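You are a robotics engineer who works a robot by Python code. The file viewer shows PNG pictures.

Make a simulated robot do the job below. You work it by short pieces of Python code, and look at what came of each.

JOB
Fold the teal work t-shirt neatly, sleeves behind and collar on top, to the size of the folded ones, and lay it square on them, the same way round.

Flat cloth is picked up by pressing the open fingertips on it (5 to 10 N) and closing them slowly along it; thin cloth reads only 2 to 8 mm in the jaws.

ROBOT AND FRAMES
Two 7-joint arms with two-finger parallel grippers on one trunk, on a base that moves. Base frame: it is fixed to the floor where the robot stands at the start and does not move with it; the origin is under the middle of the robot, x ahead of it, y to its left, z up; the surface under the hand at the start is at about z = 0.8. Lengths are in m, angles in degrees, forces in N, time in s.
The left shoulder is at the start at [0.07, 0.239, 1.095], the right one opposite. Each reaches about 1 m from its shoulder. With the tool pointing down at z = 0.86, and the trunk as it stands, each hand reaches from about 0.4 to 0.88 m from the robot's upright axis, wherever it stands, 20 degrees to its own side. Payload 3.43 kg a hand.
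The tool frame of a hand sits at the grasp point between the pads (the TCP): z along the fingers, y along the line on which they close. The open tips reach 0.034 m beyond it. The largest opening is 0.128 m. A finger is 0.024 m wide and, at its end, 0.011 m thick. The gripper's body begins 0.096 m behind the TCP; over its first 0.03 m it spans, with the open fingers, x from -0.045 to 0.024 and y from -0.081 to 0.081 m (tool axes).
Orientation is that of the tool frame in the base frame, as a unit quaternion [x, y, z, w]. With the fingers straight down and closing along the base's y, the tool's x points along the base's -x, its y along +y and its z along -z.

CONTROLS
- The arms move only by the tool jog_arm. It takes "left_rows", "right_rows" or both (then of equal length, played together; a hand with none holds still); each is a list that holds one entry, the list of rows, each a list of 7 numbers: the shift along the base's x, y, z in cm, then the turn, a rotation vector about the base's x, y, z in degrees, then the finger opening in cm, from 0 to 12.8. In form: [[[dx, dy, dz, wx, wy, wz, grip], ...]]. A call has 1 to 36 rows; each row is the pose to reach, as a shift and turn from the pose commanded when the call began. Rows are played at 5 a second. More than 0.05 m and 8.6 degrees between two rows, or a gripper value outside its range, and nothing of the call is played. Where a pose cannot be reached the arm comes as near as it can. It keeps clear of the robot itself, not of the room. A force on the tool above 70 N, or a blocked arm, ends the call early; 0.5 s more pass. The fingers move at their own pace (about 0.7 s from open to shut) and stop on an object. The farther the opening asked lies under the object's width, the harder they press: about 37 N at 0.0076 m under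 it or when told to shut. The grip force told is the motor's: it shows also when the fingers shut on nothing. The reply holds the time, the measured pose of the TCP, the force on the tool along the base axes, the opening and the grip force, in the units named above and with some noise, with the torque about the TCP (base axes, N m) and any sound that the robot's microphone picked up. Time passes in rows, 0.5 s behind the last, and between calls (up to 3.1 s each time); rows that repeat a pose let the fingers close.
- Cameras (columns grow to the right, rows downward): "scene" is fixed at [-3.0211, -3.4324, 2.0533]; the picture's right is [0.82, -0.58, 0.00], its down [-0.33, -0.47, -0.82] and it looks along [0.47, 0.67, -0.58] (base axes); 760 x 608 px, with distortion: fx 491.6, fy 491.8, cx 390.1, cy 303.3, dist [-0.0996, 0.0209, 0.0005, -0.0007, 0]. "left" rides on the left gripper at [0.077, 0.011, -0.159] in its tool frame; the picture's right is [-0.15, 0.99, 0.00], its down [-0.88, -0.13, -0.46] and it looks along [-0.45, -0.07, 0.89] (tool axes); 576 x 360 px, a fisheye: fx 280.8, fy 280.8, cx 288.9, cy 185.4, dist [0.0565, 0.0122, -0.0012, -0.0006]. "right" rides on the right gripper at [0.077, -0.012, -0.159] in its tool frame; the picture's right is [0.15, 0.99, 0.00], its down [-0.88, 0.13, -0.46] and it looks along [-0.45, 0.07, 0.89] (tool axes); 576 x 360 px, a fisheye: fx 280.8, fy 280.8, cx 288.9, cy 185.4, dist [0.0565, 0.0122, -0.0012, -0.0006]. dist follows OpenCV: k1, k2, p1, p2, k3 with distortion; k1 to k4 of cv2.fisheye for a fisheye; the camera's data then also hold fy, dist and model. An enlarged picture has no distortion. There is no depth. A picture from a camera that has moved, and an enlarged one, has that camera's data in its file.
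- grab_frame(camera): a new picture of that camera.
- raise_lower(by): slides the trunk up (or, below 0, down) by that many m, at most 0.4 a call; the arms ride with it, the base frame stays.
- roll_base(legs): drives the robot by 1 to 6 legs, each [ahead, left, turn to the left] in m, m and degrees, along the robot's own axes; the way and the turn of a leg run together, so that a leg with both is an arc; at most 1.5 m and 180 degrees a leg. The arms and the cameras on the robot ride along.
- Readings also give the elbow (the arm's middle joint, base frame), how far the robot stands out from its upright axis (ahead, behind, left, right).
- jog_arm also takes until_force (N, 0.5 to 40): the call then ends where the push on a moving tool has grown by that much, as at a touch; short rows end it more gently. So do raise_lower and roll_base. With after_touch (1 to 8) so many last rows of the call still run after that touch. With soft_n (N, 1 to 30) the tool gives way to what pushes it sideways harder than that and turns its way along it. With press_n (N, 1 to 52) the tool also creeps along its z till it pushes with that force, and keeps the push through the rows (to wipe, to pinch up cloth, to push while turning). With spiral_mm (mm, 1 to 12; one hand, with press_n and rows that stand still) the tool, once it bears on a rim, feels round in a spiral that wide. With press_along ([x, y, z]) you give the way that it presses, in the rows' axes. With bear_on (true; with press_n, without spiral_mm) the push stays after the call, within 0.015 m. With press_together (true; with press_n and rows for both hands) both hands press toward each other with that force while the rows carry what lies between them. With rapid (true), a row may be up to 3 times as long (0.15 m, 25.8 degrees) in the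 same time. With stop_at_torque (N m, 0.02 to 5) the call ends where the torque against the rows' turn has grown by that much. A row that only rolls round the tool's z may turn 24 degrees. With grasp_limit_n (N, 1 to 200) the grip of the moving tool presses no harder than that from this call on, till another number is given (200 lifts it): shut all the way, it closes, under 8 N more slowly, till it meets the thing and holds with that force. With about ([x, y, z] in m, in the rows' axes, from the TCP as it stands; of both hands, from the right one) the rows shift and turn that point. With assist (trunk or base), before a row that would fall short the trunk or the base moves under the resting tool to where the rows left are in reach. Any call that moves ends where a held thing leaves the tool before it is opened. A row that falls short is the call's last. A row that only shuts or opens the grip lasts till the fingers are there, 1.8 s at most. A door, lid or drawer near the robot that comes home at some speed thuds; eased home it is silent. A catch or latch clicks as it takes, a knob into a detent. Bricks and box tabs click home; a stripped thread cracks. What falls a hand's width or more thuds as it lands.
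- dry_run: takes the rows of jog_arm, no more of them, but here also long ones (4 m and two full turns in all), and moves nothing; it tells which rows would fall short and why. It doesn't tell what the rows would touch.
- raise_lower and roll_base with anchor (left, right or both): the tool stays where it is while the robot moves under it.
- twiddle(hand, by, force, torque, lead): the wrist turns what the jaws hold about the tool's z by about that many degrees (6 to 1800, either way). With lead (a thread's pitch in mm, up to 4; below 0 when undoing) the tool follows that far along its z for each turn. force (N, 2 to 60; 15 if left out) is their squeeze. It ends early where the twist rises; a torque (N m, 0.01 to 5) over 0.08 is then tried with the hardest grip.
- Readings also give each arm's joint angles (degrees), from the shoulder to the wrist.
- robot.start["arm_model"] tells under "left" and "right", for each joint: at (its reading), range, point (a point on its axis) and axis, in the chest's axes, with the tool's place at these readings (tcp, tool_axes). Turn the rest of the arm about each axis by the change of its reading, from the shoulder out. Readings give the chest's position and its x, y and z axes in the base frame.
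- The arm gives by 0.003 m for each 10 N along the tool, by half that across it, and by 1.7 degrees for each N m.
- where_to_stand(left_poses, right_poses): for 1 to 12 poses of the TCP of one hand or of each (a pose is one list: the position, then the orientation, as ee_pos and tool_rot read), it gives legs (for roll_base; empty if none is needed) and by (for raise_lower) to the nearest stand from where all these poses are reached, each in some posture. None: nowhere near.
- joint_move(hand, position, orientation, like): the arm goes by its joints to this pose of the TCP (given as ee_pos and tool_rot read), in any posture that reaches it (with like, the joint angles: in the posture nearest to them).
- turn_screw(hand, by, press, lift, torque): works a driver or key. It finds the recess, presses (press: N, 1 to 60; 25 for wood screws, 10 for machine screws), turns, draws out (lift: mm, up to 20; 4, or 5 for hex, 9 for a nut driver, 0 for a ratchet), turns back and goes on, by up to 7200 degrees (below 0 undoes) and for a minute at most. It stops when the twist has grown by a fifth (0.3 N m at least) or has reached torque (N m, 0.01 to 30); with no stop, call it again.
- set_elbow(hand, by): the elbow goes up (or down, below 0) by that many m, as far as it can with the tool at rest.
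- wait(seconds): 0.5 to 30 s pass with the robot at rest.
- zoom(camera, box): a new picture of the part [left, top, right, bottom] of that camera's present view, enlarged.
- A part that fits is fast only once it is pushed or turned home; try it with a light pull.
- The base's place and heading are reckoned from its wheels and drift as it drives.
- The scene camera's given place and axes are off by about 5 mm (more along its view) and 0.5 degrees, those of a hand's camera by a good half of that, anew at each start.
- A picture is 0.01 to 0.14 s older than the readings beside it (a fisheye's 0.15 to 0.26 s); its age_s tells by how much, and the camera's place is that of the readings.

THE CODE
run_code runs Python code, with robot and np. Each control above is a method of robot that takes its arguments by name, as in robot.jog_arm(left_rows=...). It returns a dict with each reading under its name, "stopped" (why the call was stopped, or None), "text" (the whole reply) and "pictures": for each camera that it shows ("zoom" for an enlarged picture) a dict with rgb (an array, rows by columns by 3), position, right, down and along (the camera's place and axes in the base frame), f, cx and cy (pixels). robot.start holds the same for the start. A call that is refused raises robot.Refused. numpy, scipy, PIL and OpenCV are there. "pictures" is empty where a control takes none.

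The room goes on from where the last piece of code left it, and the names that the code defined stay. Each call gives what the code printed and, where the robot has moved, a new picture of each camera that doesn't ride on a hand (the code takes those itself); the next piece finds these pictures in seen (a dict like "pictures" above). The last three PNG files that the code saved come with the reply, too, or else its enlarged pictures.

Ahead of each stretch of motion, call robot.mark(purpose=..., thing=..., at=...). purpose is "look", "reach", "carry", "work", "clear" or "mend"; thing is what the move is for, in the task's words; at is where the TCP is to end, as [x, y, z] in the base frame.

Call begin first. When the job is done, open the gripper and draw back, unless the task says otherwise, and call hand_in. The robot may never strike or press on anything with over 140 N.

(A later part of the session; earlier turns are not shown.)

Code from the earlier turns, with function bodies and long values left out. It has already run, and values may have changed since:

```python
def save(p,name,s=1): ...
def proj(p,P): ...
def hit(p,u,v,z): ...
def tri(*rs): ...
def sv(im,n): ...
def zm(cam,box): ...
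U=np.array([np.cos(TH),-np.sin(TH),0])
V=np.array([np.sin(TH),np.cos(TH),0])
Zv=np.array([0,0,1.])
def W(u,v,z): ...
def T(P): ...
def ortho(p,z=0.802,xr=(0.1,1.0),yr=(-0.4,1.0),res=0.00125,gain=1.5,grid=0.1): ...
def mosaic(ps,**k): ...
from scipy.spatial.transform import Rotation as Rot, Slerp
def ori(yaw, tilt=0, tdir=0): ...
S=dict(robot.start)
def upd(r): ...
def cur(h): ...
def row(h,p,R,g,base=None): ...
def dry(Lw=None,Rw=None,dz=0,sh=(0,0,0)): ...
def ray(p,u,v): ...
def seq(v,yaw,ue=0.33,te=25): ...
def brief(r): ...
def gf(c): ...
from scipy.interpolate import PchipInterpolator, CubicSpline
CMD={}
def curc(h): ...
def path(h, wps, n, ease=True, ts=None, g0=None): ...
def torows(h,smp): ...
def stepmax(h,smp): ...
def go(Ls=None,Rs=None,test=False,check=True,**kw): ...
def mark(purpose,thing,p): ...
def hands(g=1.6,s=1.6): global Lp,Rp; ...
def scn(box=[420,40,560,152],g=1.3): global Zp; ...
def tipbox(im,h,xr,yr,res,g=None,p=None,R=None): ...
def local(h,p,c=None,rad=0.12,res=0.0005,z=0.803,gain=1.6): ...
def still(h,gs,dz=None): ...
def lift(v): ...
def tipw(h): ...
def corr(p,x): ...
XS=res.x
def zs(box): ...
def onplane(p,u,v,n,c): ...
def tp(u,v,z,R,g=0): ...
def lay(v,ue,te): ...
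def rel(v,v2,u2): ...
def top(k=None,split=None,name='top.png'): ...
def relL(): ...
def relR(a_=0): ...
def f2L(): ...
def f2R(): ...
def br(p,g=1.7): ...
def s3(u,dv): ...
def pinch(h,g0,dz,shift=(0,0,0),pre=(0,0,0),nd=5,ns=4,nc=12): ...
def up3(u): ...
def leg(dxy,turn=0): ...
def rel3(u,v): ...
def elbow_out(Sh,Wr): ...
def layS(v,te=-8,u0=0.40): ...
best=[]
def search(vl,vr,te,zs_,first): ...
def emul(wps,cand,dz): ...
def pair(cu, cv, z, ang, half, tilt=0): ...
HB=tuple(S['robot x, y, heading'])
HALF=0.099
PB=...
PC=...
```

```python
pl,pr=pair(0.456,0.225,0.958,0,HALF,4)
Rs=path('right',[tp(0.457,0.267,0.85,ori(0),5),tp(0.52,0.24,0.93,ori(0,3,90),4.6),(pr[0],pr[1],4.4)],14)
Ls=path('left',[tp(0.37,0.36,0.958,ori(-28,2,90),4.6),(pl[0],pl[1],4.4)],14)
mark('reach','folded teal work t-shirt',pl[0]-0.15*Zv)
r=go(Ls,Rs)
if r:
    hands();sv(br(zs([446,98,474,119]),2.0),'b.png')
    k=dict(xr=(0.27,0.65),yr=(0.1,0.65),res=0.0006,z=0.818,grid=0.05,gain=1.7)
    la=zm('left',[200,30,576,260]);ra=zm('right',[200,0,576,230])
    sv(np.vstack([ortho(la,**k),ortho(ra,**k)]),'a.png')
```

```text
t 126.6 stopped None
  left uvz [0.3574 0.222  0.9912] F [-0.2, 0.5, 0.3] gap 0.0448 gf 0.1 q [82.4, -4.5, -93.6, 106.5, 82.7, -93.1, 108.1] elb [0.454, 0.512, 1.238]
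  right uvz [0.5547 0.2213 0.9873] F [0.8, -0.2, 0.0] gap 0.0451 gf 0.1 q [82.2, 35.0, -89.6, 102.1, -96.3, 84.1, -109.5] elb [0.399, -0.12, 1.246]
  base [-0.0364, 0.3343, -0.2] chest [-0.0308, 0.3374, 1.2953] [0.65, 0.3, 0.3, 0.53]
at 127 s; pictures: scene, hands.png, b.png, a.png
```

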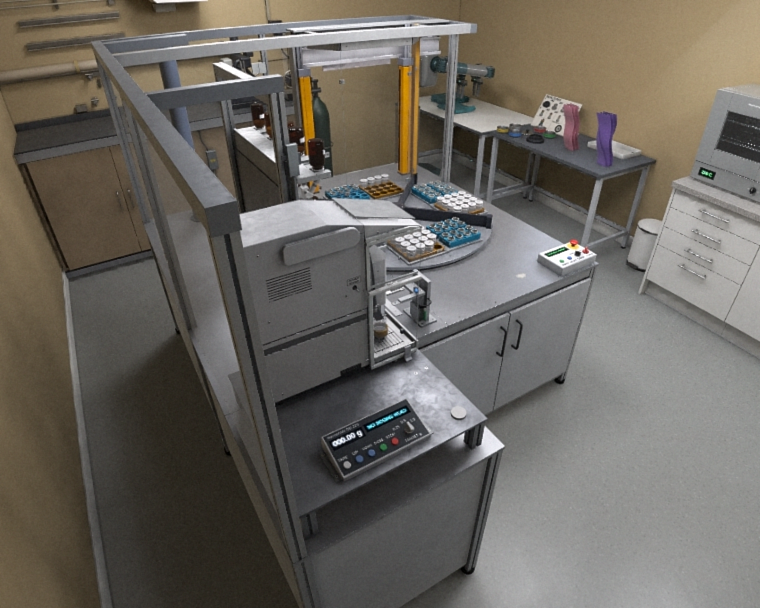

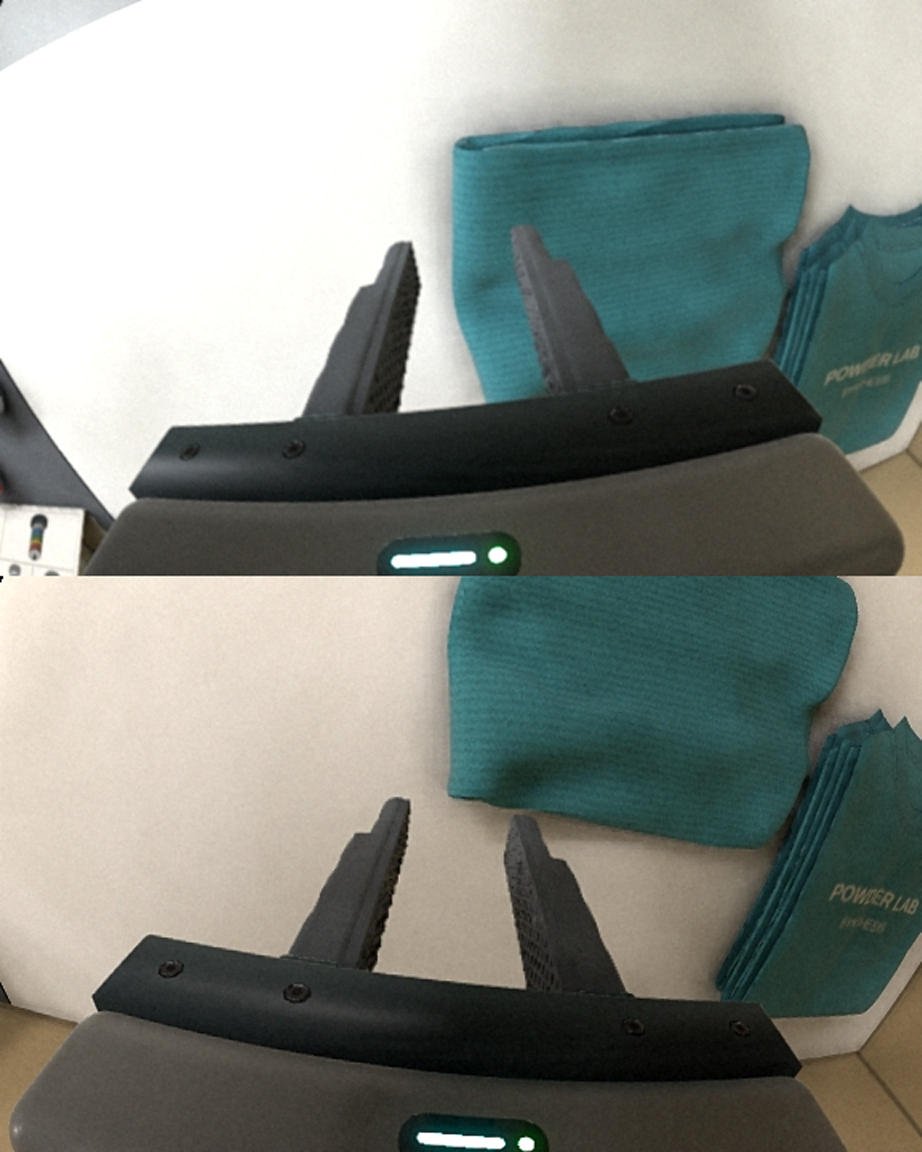

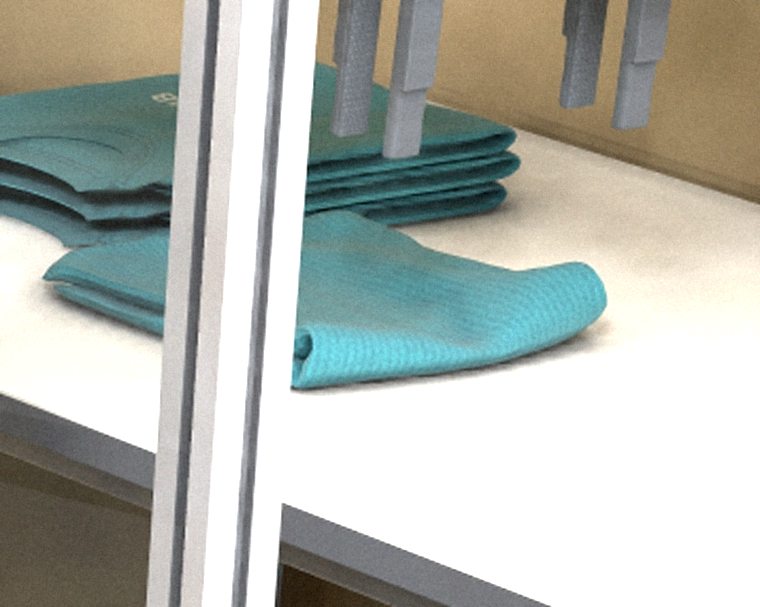

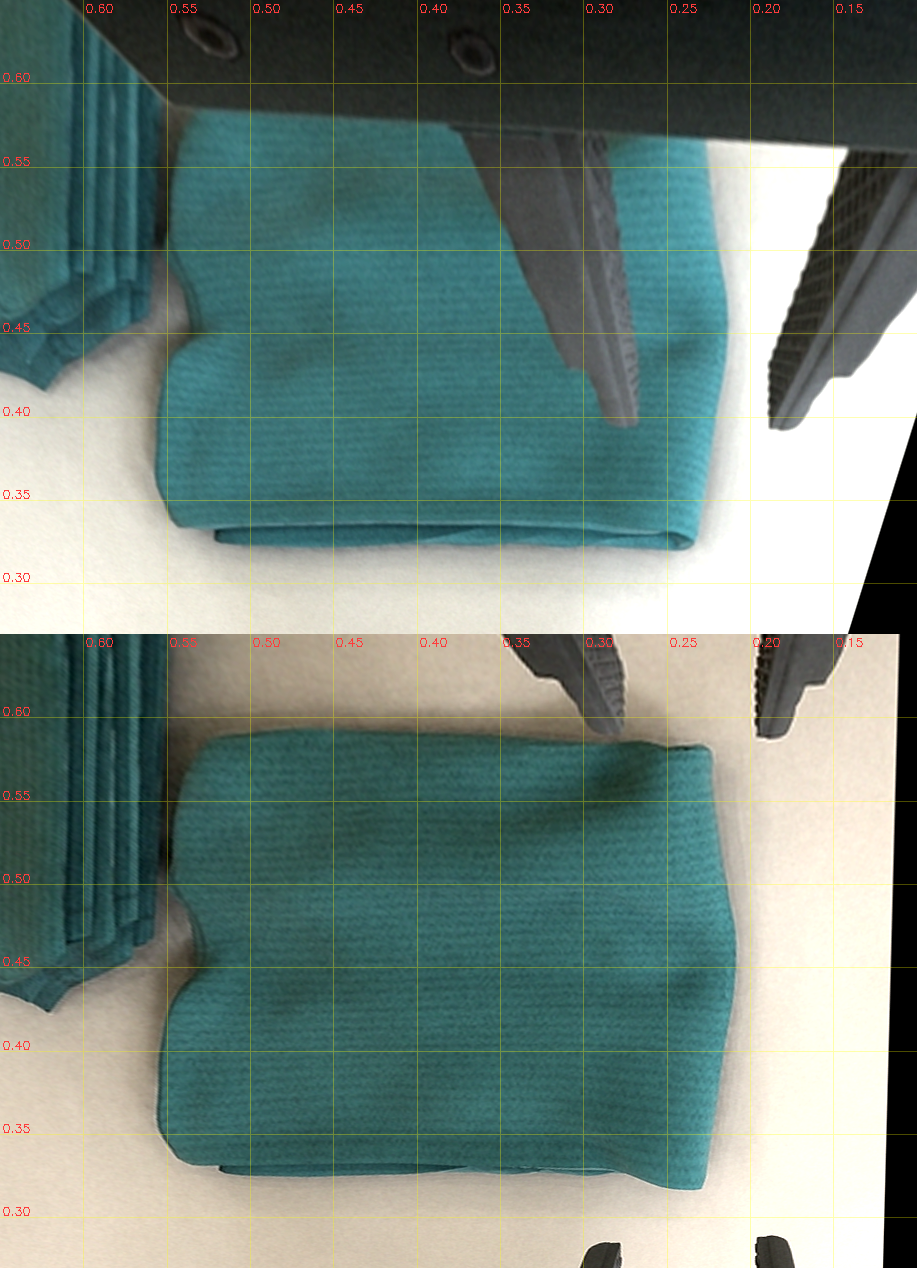

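```python
r=brief(robot.raise_lower(by=-0.10));CMD.clear()
Ls=path('left',[tp(0.358,0.2355,0.845,ori(0,4,90),4.7),tp(0.358,0.2365,0.819,ori(0,4,90),4.7)],6,ts=[0.5,1])
Rs=path('right',[tp(0.555,0.229,0.845,ori(0,4,90),4.7),tp(0.555,0.2295,0.819,ori(0,4,90),4.7)],6,ts=[0.5,1])
r=go(Ls,Rs)
if r:
    hands();sv(br(zs([446,98,474,119]),2.0),'b.png')
```

```text
t 128.5 stopped None
  left uvz [0.3567 0.2216 0.8918] F [0.2, 0.2, 0.6] gap 0.0448 gf 0.0 q [82.3, -4.5, -93.6, 106.3, 82.7, -93.2, 108.0] elb [0.454, 0.512, 1.138]
  right uvz [0.5546 0.2216 0.8882] F [0.6, -0.2, 0.0] gap 0.0451 gf 0.0 q [82.5, 34.9, -90.1, 101.9, -96.2, 83.7, -109.5] elb [0.4, -0.119, 1.148]
  base [-0.0364, 0.3343, -0.2] chest [-0.0315, 0.3374, 1.1967] [0.65, 0.3, 0.3, 0.53]
t 131.3 stopped None
  left uvz [0.3578 0.2351 0.8527] F [-0.1, -0.2, 1.1] gap 0.0468 gf 0.1 q [79.1, -2.8, -96.7, 106.5, 78.9, -91.3, 107.0] elb [0.452, 0.525, 1.113]
  right uvz [0.5553 0.227  0.8526] F [1.4, -0.1, 0.7] gap 0.0473 gf 0.1 q [79.4, 34.2, -91.1, 100.4, -98.9, 80.8, -110.5] elb [0.399, -0.114, 1.128]
  base [-0.0363, 0.3343, -0.2] chest [-0.0314, 0.3375, 1.1967] [0.65, 0.3, 0.3, 0.52]
at 131 s; pictures: scene, hands.png, b.png
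```

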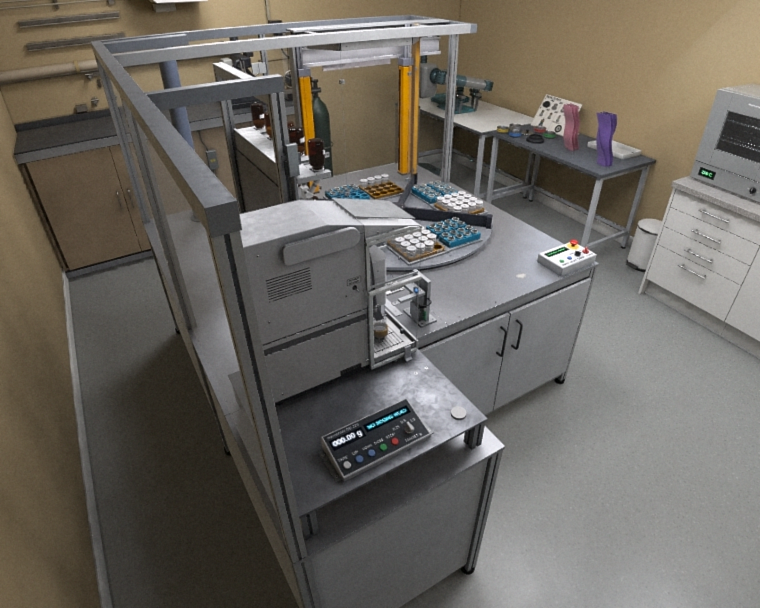

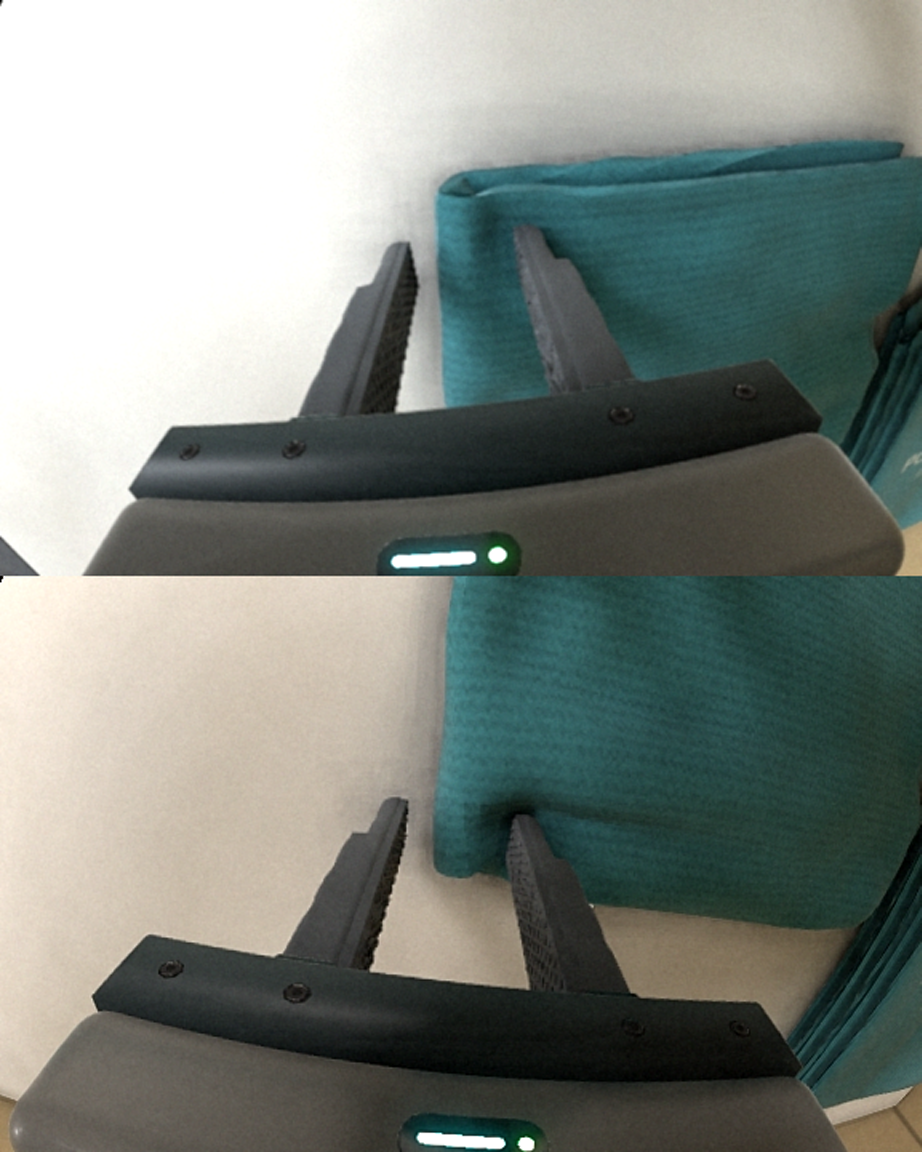

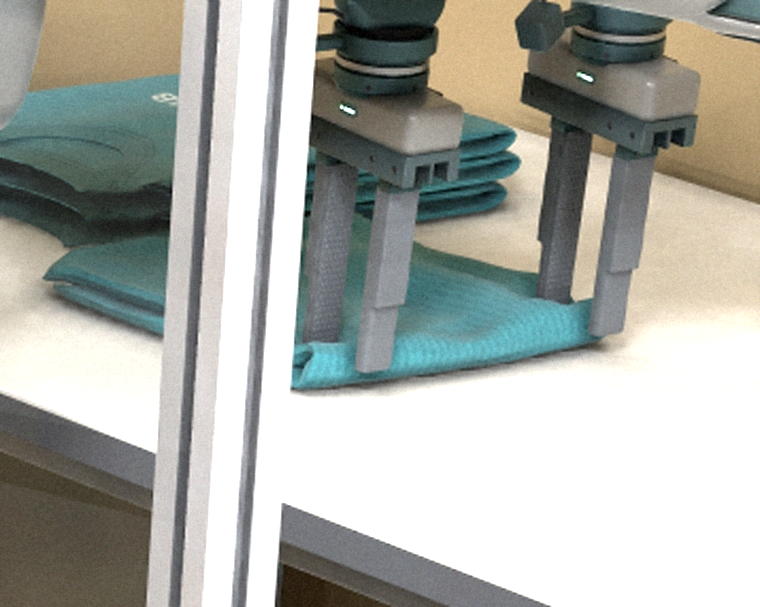

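```python
r=go(pinch('left',4.7,-0.007,shift=0.005*V,nd=3,ns=3,nc=12),pinch('right',4.7,-0.007,shift=0.005*V,nd=3,ns=3,nc=12),press_n=8)
hands()
sv(np.hstack([br(zm('left',[200,60,400,260]),1.4),br(zm('right',[180,60,380,260]))]),'a.png')
sv(br(zs([446,98,474,119]),2.0),'b.png')
```

```text
t 135.8 stopped None
  left uvz [0.3588 0.2399 0.8419] F [0.9, -1.8, 8.7] gap 0.0084 gf 33.9 q [78.1, -1.9, -97.4, 106.7, 77.5, -90.5, 106.6] elb [0.451, 0.531, 1.105]
  right uvz [0.5546 0.2325 0.8441] F [-0.8, 0.9, 8.2] gap 0.0078 gf 34.1 q [78.5, 33.5, -91.1, 99.5, -99.3, 80.2, -110.2] elb [0.401, -0.11, 1.121]
  base [-0.0363, 0.3343, -0.2] chest [-0.0327, 0.3378, 1.1967] [0.65, 0.3, 0.3, 0.52]
at 136 s; pictures: scene, hands.png, a.png, b.png
```

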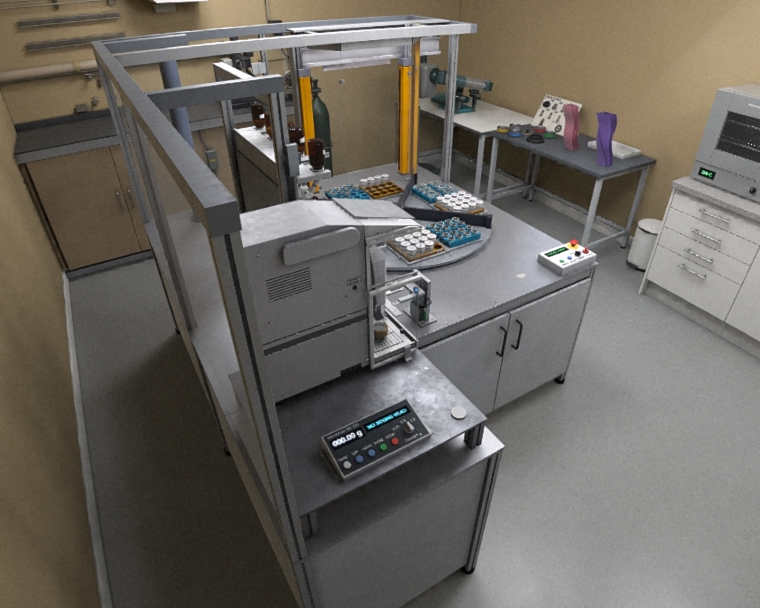

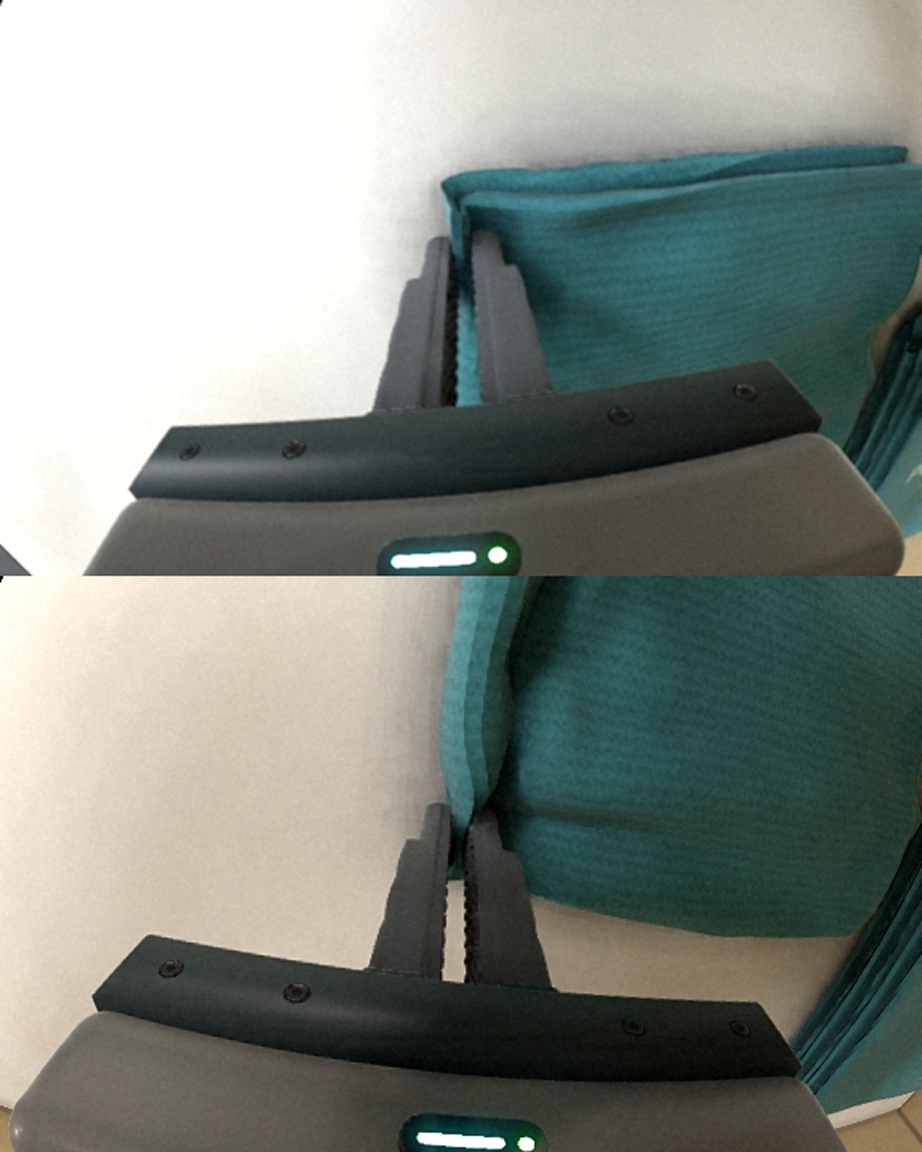

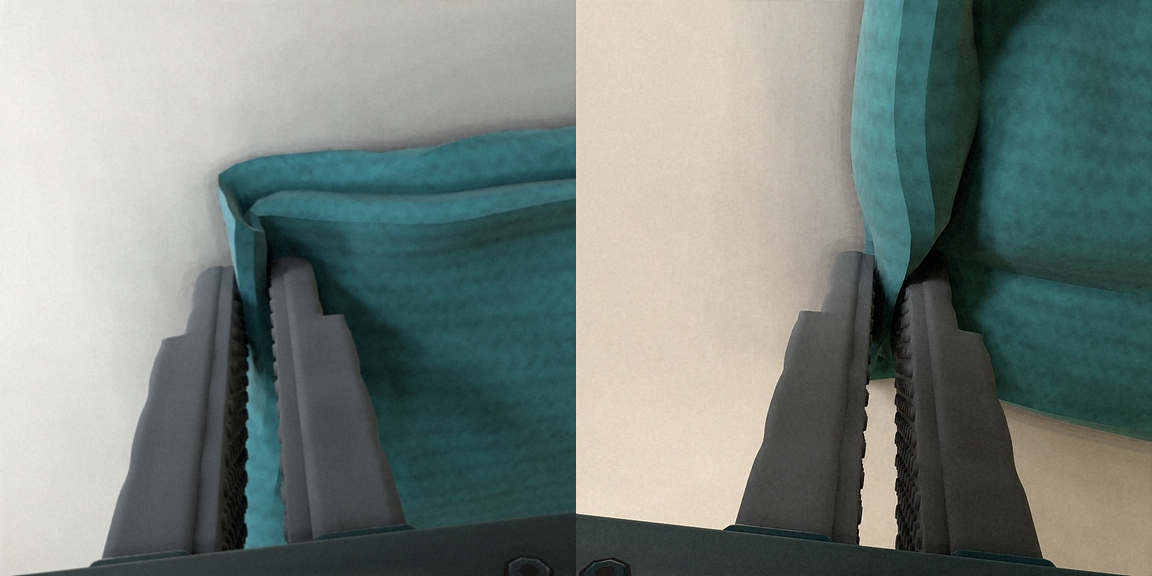

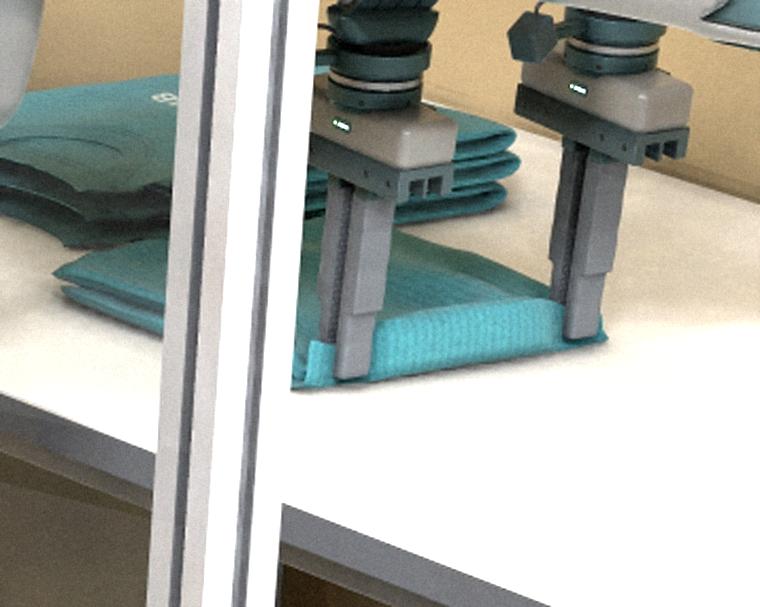

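```python
HALF=0.0985
P=[pair(0.4565,0.239,0.83,-1.5,HALF,5),pair(0.4565,0.252,0.97,-1,HALF,8),pair(0.455,0.295,1.12,0,HALF,6),pair(0.452,0.335,1.225,0,HALF,0)]
Ls=path('left',[p[0] for p in P],19,g0=0);Rs=path('right',[p[1] for p in P],19,g0=0)
mark('carry','folded teal work t-shirt',W(0.762,0.794,0.905))
r=go(Ls,Rs)
if r: hands();scn([432,55,512,119],1.8)
```

```text
t 140.8 stopped None
  left uvz [0.3526 0.336  1.2553] F [0.8, 0.3, -1.0] gap 0.007 gf 29.0 q [120.3, 12.8, -75.8, 105.9, 124.8, -100.4, 96.8] elb [0.397, 0.642, 1.417]
  right uvz [0.5511 0.3354 1.2552] F [-0.6, -0.7, -0.1] gap 0.0067 gf 30.9 q [120.1, 14.9, -91.1, 77.6, -63.2, 102.1, -112.0] elb [0.399, 0.021, 1.408]
  base [-0.0363, 0.3343, -0.2] chest [-0.0313, 0.3388, 1.1956] [0.66, 0.3, 0.37, 0.39]
at 141 s; pictures: scene, hands.png, scn.png
```

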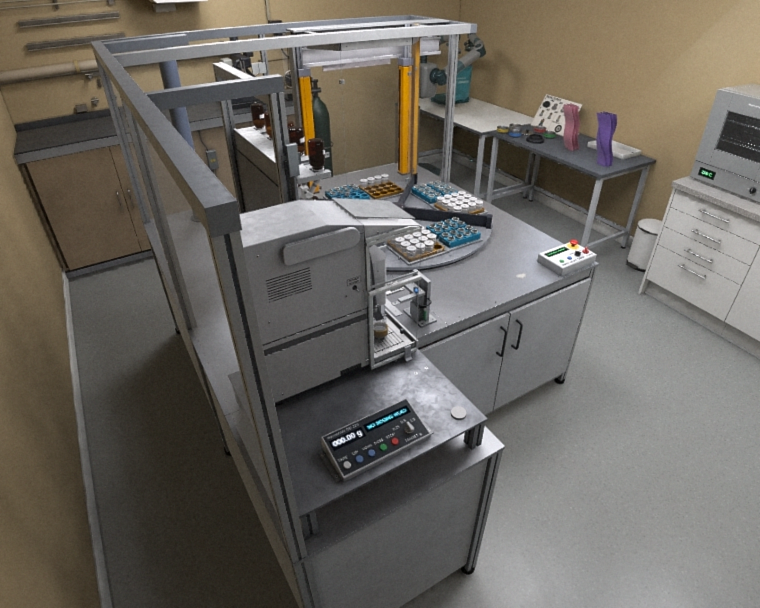

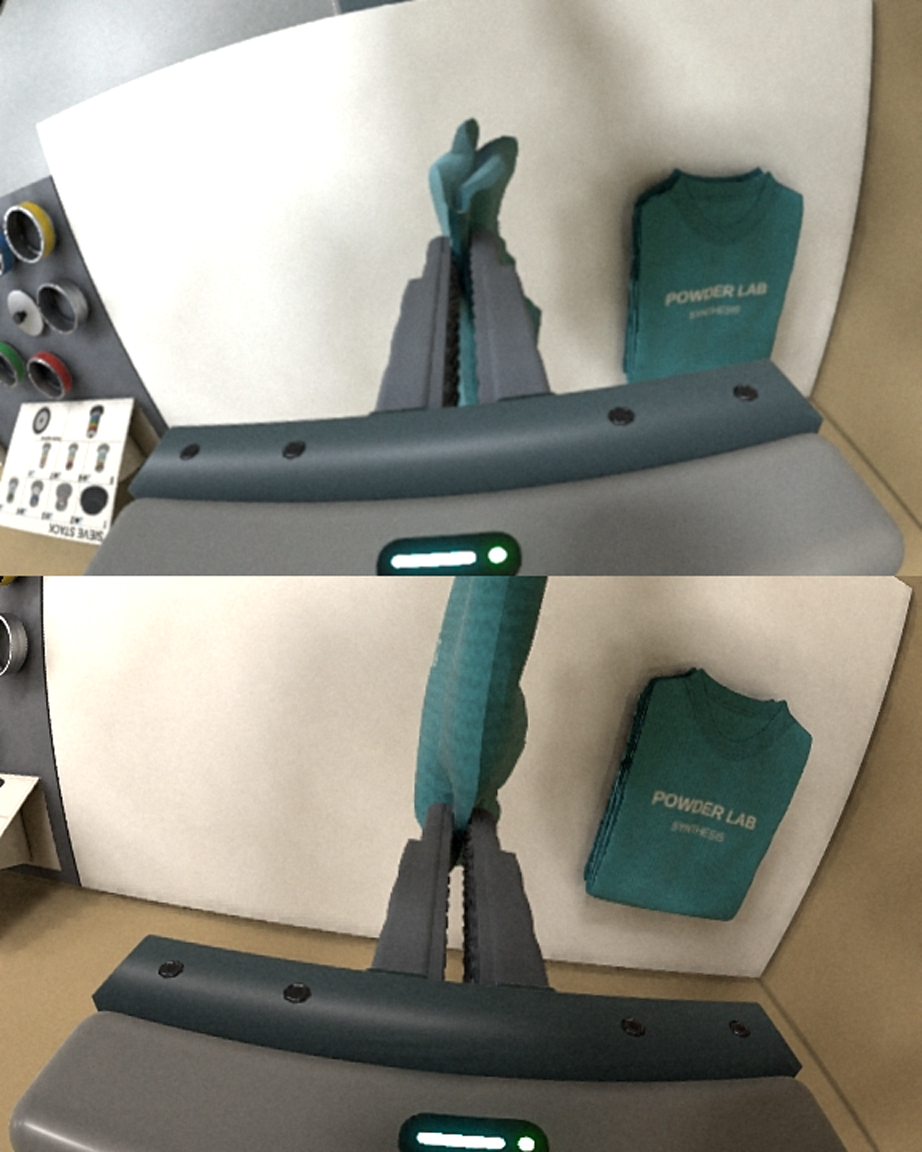

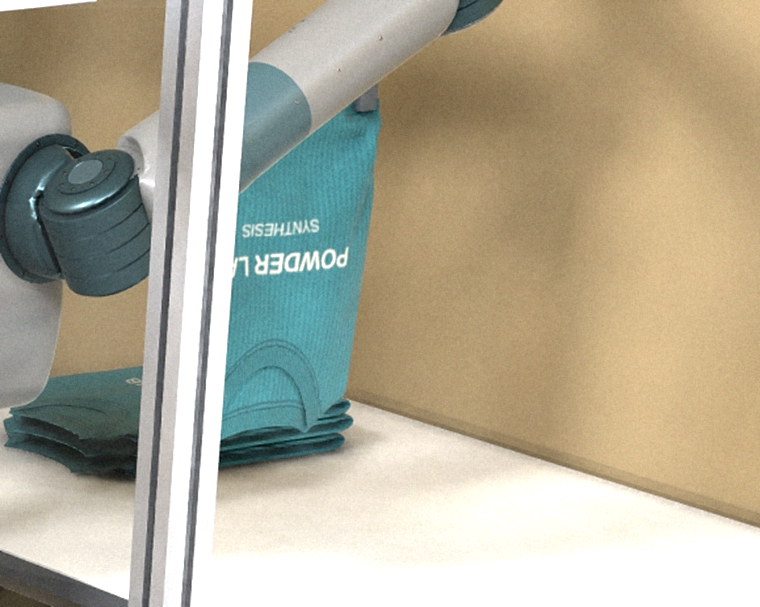

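```python
ra=zm('right',[350,40,520,230]);la=zm('left',[370,90,520,260])
k=dict(xr=(0.39,0.83),yr=(0.50,0.90),res=0.0006,z=0.852,grid=0.02)
sv(np.hstack([ortho(la,gain=1.8,**k),ortho(ra,gain=2.0,**k)]),'a.png')
sz=zs([450,62,482,110]);sv(br(sz,1.9),'b.png')
Zc=corr(Zp,XS)
print('tip px',proj(Zc,tipw('right')))
for nm,q in dict(finger=(366,111),collartip=(308,435),shoulder=(345,402),necklow=(275,340)).items(): print(nm,onplane(Zc,*q,V,0.33).round(3))
```

```text
tip px [359.910689   108.92598348]
finger [0.555 0.33  1.22 ]
collartip [0.516 0.33  0.892]
shoulder [0.566 0.33  0.922]
necklow [0.456 0.33  0.998]
at 141 s; pictures: a.png, b.png
```

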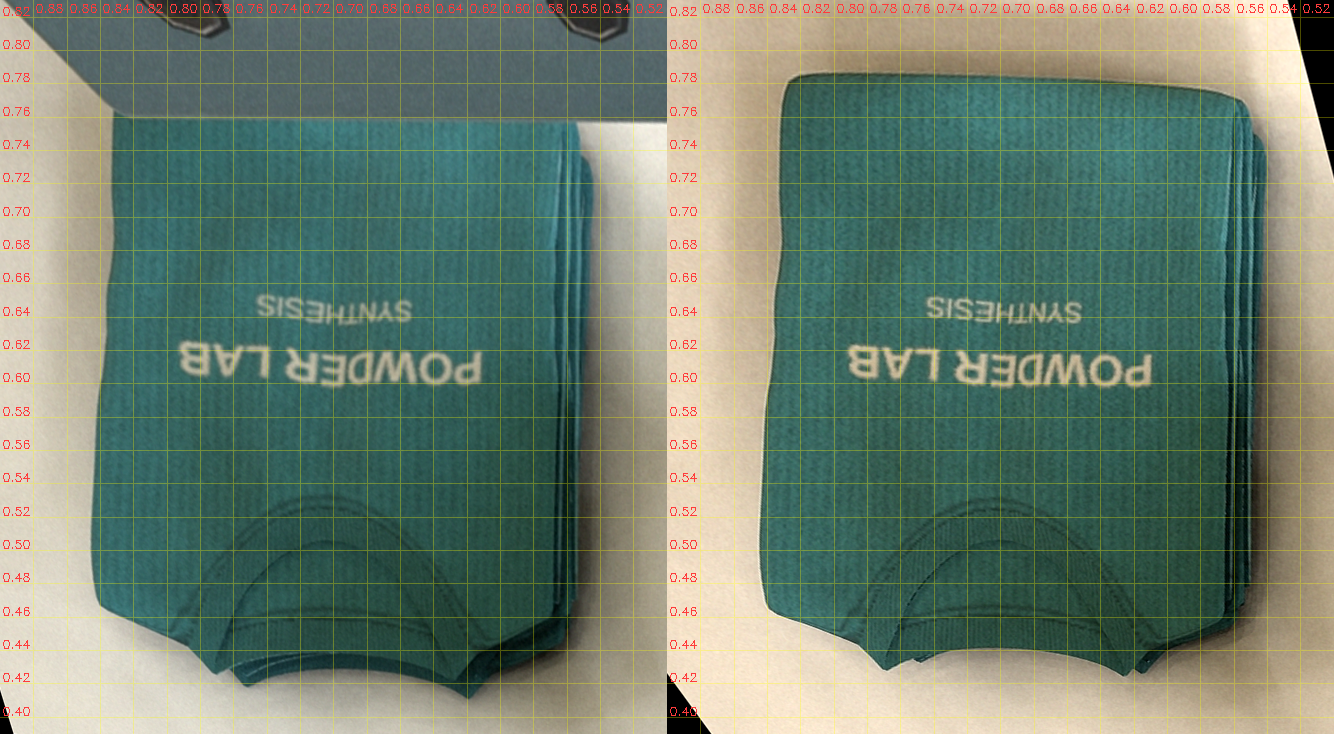

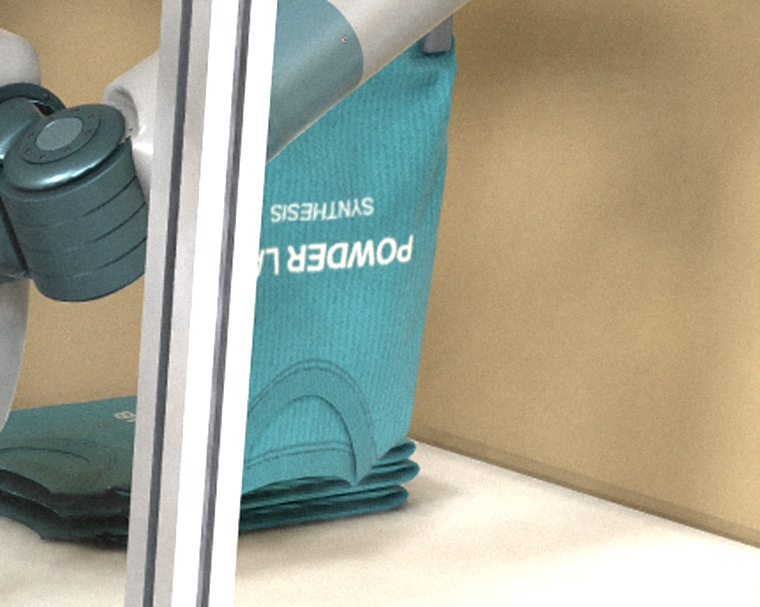

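```python
def arcleg(tx,ty,th):
    bx,by,bh=S['robot x, y, heading'];dth=np.radians(th-bh);a_=np.radians(bh)+dth/2
    f=1.0 if abs(dth)<1e-6 else (dth/2)/np.sin(dth/2)
    dx,dy=tx-bx,ty-by
    return [float(f*(np.cos(a_)*dx+np.sin(a_)*dy)),float(f*(-np.sin(a_)*dx+np.cos(a_)*dy)),float(th-bh)]
lg=arcleg(0.117,0.25,17);print(lg)
r=brief(robot.roll_base(legs=[lg]));CMD.clear()
hands();scn([432,55,512,119],1.8)
```

```text
[0.13986524047202042, -0.10618846594790396, 17.2]
t 143.4 stopped None
  left uvz [0.4886 0.3841 1.2554] F [0.8, 0.9, -0.7] gap 0.007 gf 28.9 q [120.1, 13.0, -75.6, 106.1, 124.8, -100.1, 96.7] elb [0.437, 0.677, 1.416]
  right uvz [0.6782 0.4433 1.2559] F [0.1, -0.9, -0.4] gap 0.0067 gf 29.6 q [120.2, 14.9, -91.1, 77.6, -63.2, 102.1, -111.9] elb [0.626, 0.083, 1.408]
  base [0.1119, 0.2551, 17.4] chest [0.1192, 0.2572, 1.1957] [0.66, 0.3, 0.37, 0.39]
at 144 s; pictures: scene, hands.png, scn.png
```

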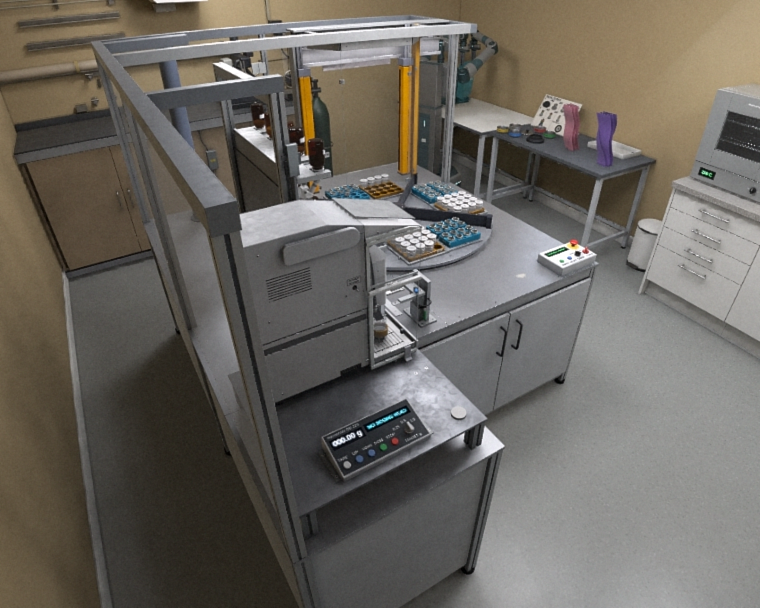

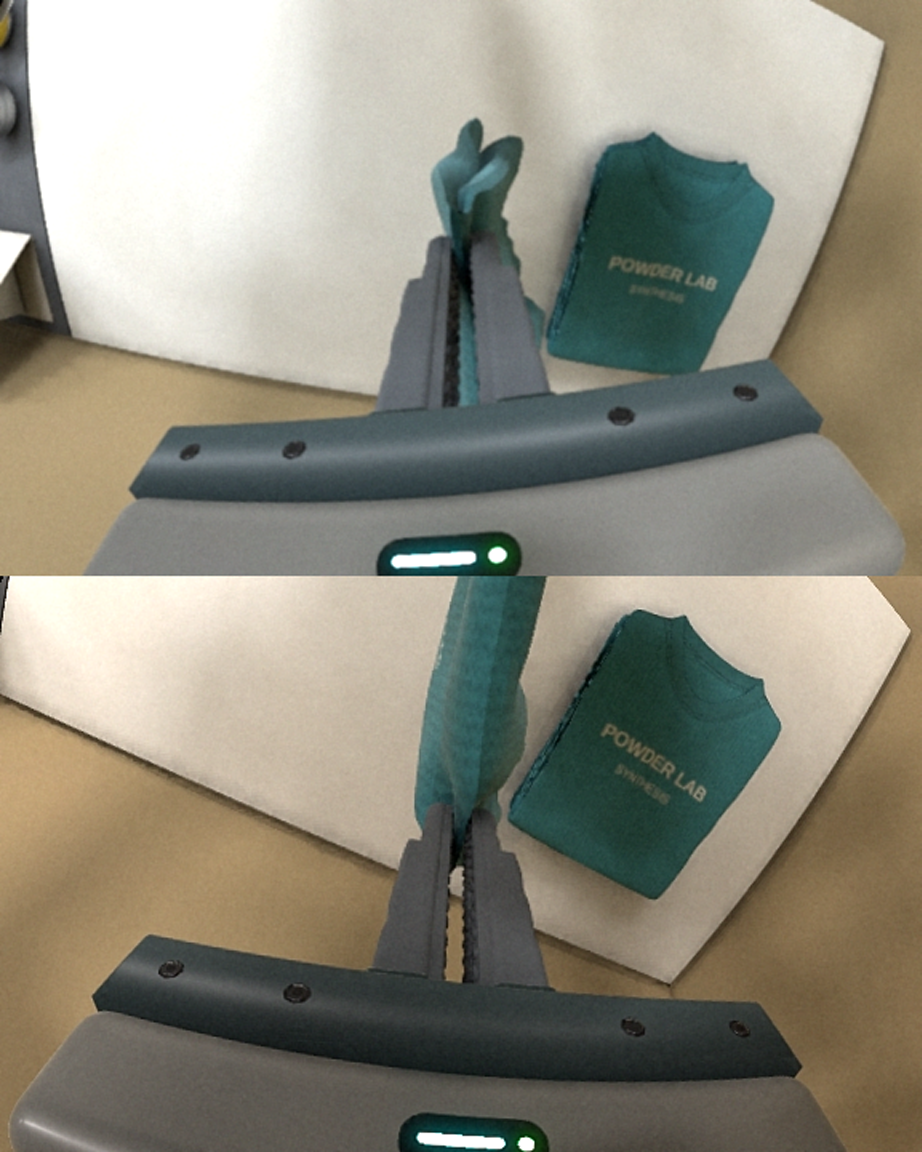

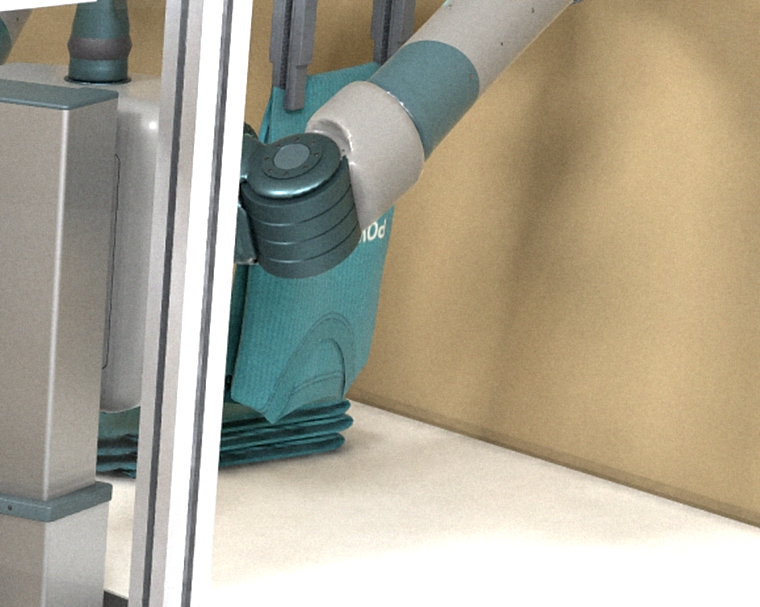

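```python
ra=zm('right',[310,0,510,220]);la=zm('left',[330,70,500,250])
k=dict(xr=(0.39,0.83),yr=(0.50,0.90),res=0.0006,z=0.852,grid=0.02)
sv(np.hstack([ortho(la,gain=1.8,**k),ortho(ra,gain=2.0,**k)]),'a.png')
k2=dict(xr=(0.1,1.0),yr=(0.85,1.12),res=0.001,z=0.80,grid=0.05)
sv(np.hstack([ortho(Lp,**k2),ortho(Rp,**k2)]),'b.png')
def pairpath(keys,n,ease=True,ts=None,half=0.0985,g=0):
    K=np.array(keys,float)  # cu,cv,z,ang,tilt
    if ts is None:
        d=np.linalg.norm(np.diff(K[:,:3],axis=0),axis=1)+np.abs(np.diff(K[:,3]))*np.pi/180*half
        s=np.r_[0,np.cumsum(d)];s/=s[-1]
    else: s=np.array(ts)
    t=np.arange(1,n+1)/n
    if ease:
        k=0.18; vm=1/(1-k); t=np.where(t<k,vm*t*t/(2*k),np.where(t>1-k,1-vm*(1-t)**2/(2*k),vm*(t-k/2)))
    Q=PchipInterpolator(s,K)(np.clip(t,0,1))
    PP=[pair(q[0],q[1],q[2],q[3],half,q[4]) for q in Q]
    return [p[0] for p in PP],[p[1] for p in PP]
def curpair():
    a_,b_=T(tipw('left')),T(tipw('right'));c=(a_+b_)/2
    return [c[0],c[1],c[2],np.degrees(np.arctan2(b_[1]-a_[1],b_[0]-a_[0]))]
c0=curpair();print(c0)
K1=[c0+[0],[0.50,0.53,1.222,-30,3],[0.425,0.65,1.215,-72,5],[0.395,0.701,1.195,-91.7,5]]
Ls,Rs=pairpath(K1,24);go(Ls,Rs,test=True)
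K2=[[0.395,0.701,1.195,-91.7,5],[0.44,0.70,1.17,-91.7,3],[0.51,0.699,1.135,-91.7,0],[0.62,0.697,1.025,-91.7,0],[0.71,0.696,0.925,-91.7,0],[0.758,0.696,0.875,-91.7,0],[0.775,0.696,0.865,-91.7,0]]
for te in(0,-4,-8):
    K=[q[:4]+[q[4] if i<3 else te] for i,q in enumerate(K2[:-1])]
    PP=[pair(q[0],q[1],q[2],q[3],0.0985,q[4]) for q in K1[1:]+K]
    print(te,dry([p[0][:2] for p in PP],[p[1][:2] for p in PP]))
SL=np.array(S['chest position'])+Rot.from_euler('z',S['robot x, y, heading'][2],degrees=True).apply([0.0654,0.238,0])
print([np.round(elbow_out(SL,p[0][0]-p[0][1].apply([0,0,0.236])),3) for p in PP])
```

```text
[np.float64(0.5834516970739982), np.float64(0.41366900325489575), np.float64(1.2216508499920842), np.float64(17.317730021383973)]
steps [(0.0257, 5.78), (0.0224, 5.78)] every row is in reach
0 every row is in reach
-4 every row is in reach
-8 left hand would fall short: row 9 (row 9: the arm is stretched; short by 0.005 m and 0.0 degrees; no clear posture reaches the last pose from here; it does with the base 0.1 m ahead and 0.0 to the left; it does with the tool turned by [19.0, -23.0, -3.0] degrees about the base axes; with assist the robot looks for a place from which the rows are in reach)
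[array([0.444, 0.852]), array([0.468, 0.92 ]), array([0.492, 0.93 ]), array([0.492, 0.93 ]), array([0.513, 0.924]), array([0.559, 0.908]), array([0.652, 0.856]), array([0.726, 0.784]), array([0.772, 0.793])]
at 144 s; pictures: scene, a.png, b.png
```

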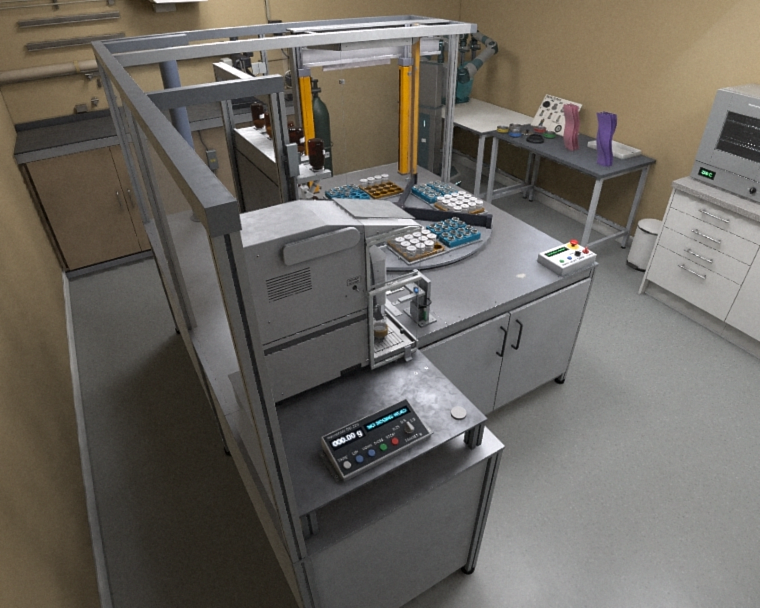

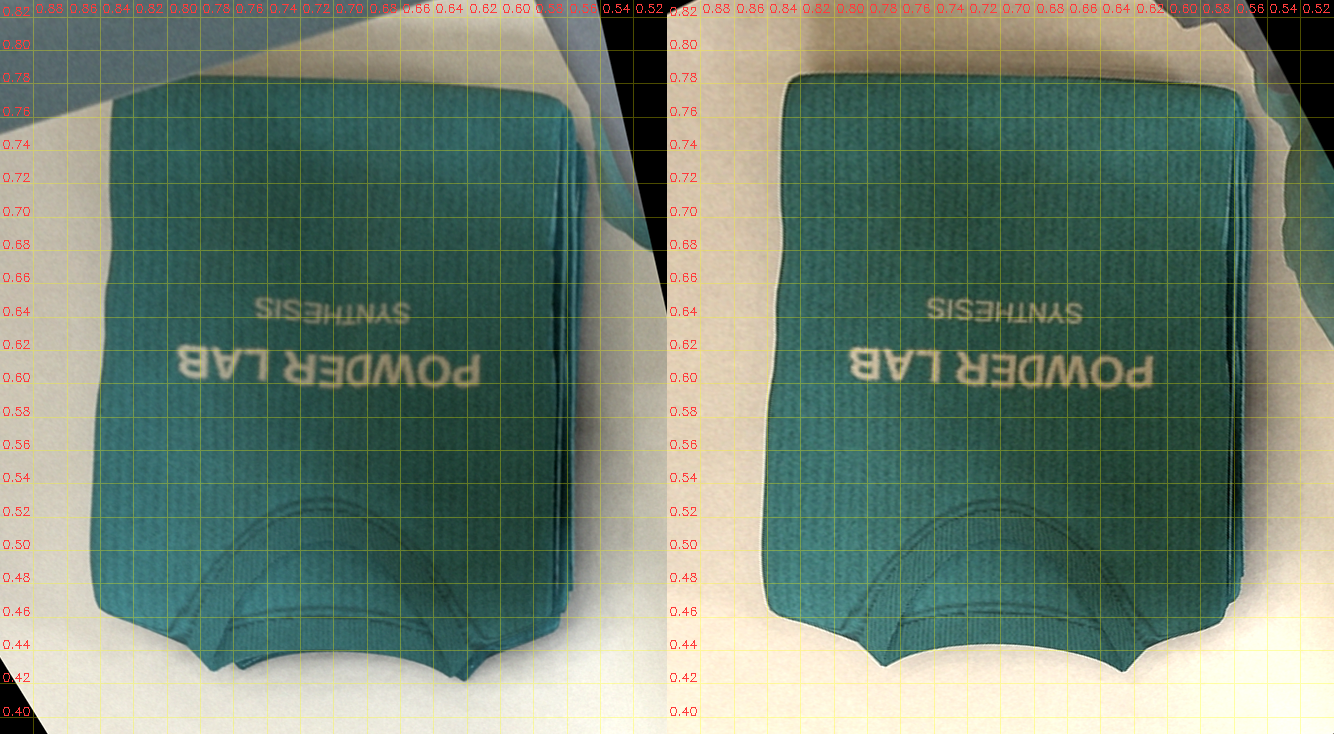

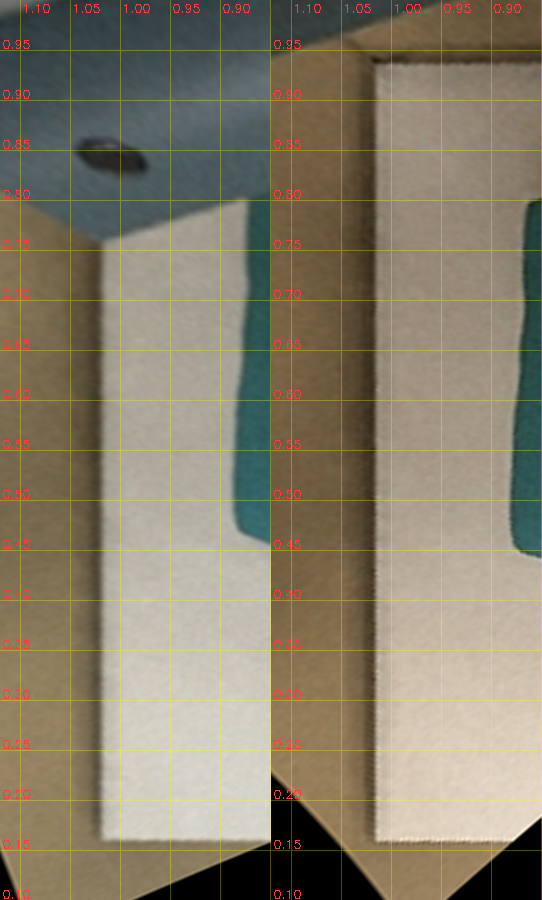

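```python
K1=[c0+[0],[0.50,0.53,1.222,-30,-3],[0.42,0.65,1.215,-72,-8],[0.388,0.701,1.198,-91.7,-10]]
Ls,Rs=pairpath(K1,24)
ev=[elbow_out(SL,p-R.apply([0,0,0.236]))[1] for p,R,g in Ls];print('elbow worst',max(ev))
if max(ev)<0.928:
    r=go(Ls,Rs)
    if r:
        print('elbow v',T(r['left_elbow']));hands();scn([415,50,495,114],1.8)
```

```text
elbow worst 0.9187881098072489
t 150.6 stopped None
  left uvz [0.3977 0.7987 1.2312] F [-2.2, 3.8, -2.4] gap 0.0067 gf 28.5 q [141.9, 56.8, -117.9, 104.1, 123.3, -109.6, -68.2] elb [0.171, 0.884, 1.39]
  right uvz [0.3916 0.6013 1.2311] F [2.4, -1.6, 1.0] gap 0.0062 gf 28.9 q [137.6, -10.0, -103.0, 81.9, -29.7, 77.6, 12.1] elb [0.495, 0.235, 1.499]
  base [0.1119, 0.2551, 17.4] chest [0.118, 0.2597, 1.1954] [0.56, 0.3, 0.67, 0.31]
elbow v [0.12138716 0.89216711 1.39      ]
at 151 s; pictures: scene, hands.png, scn.png
```

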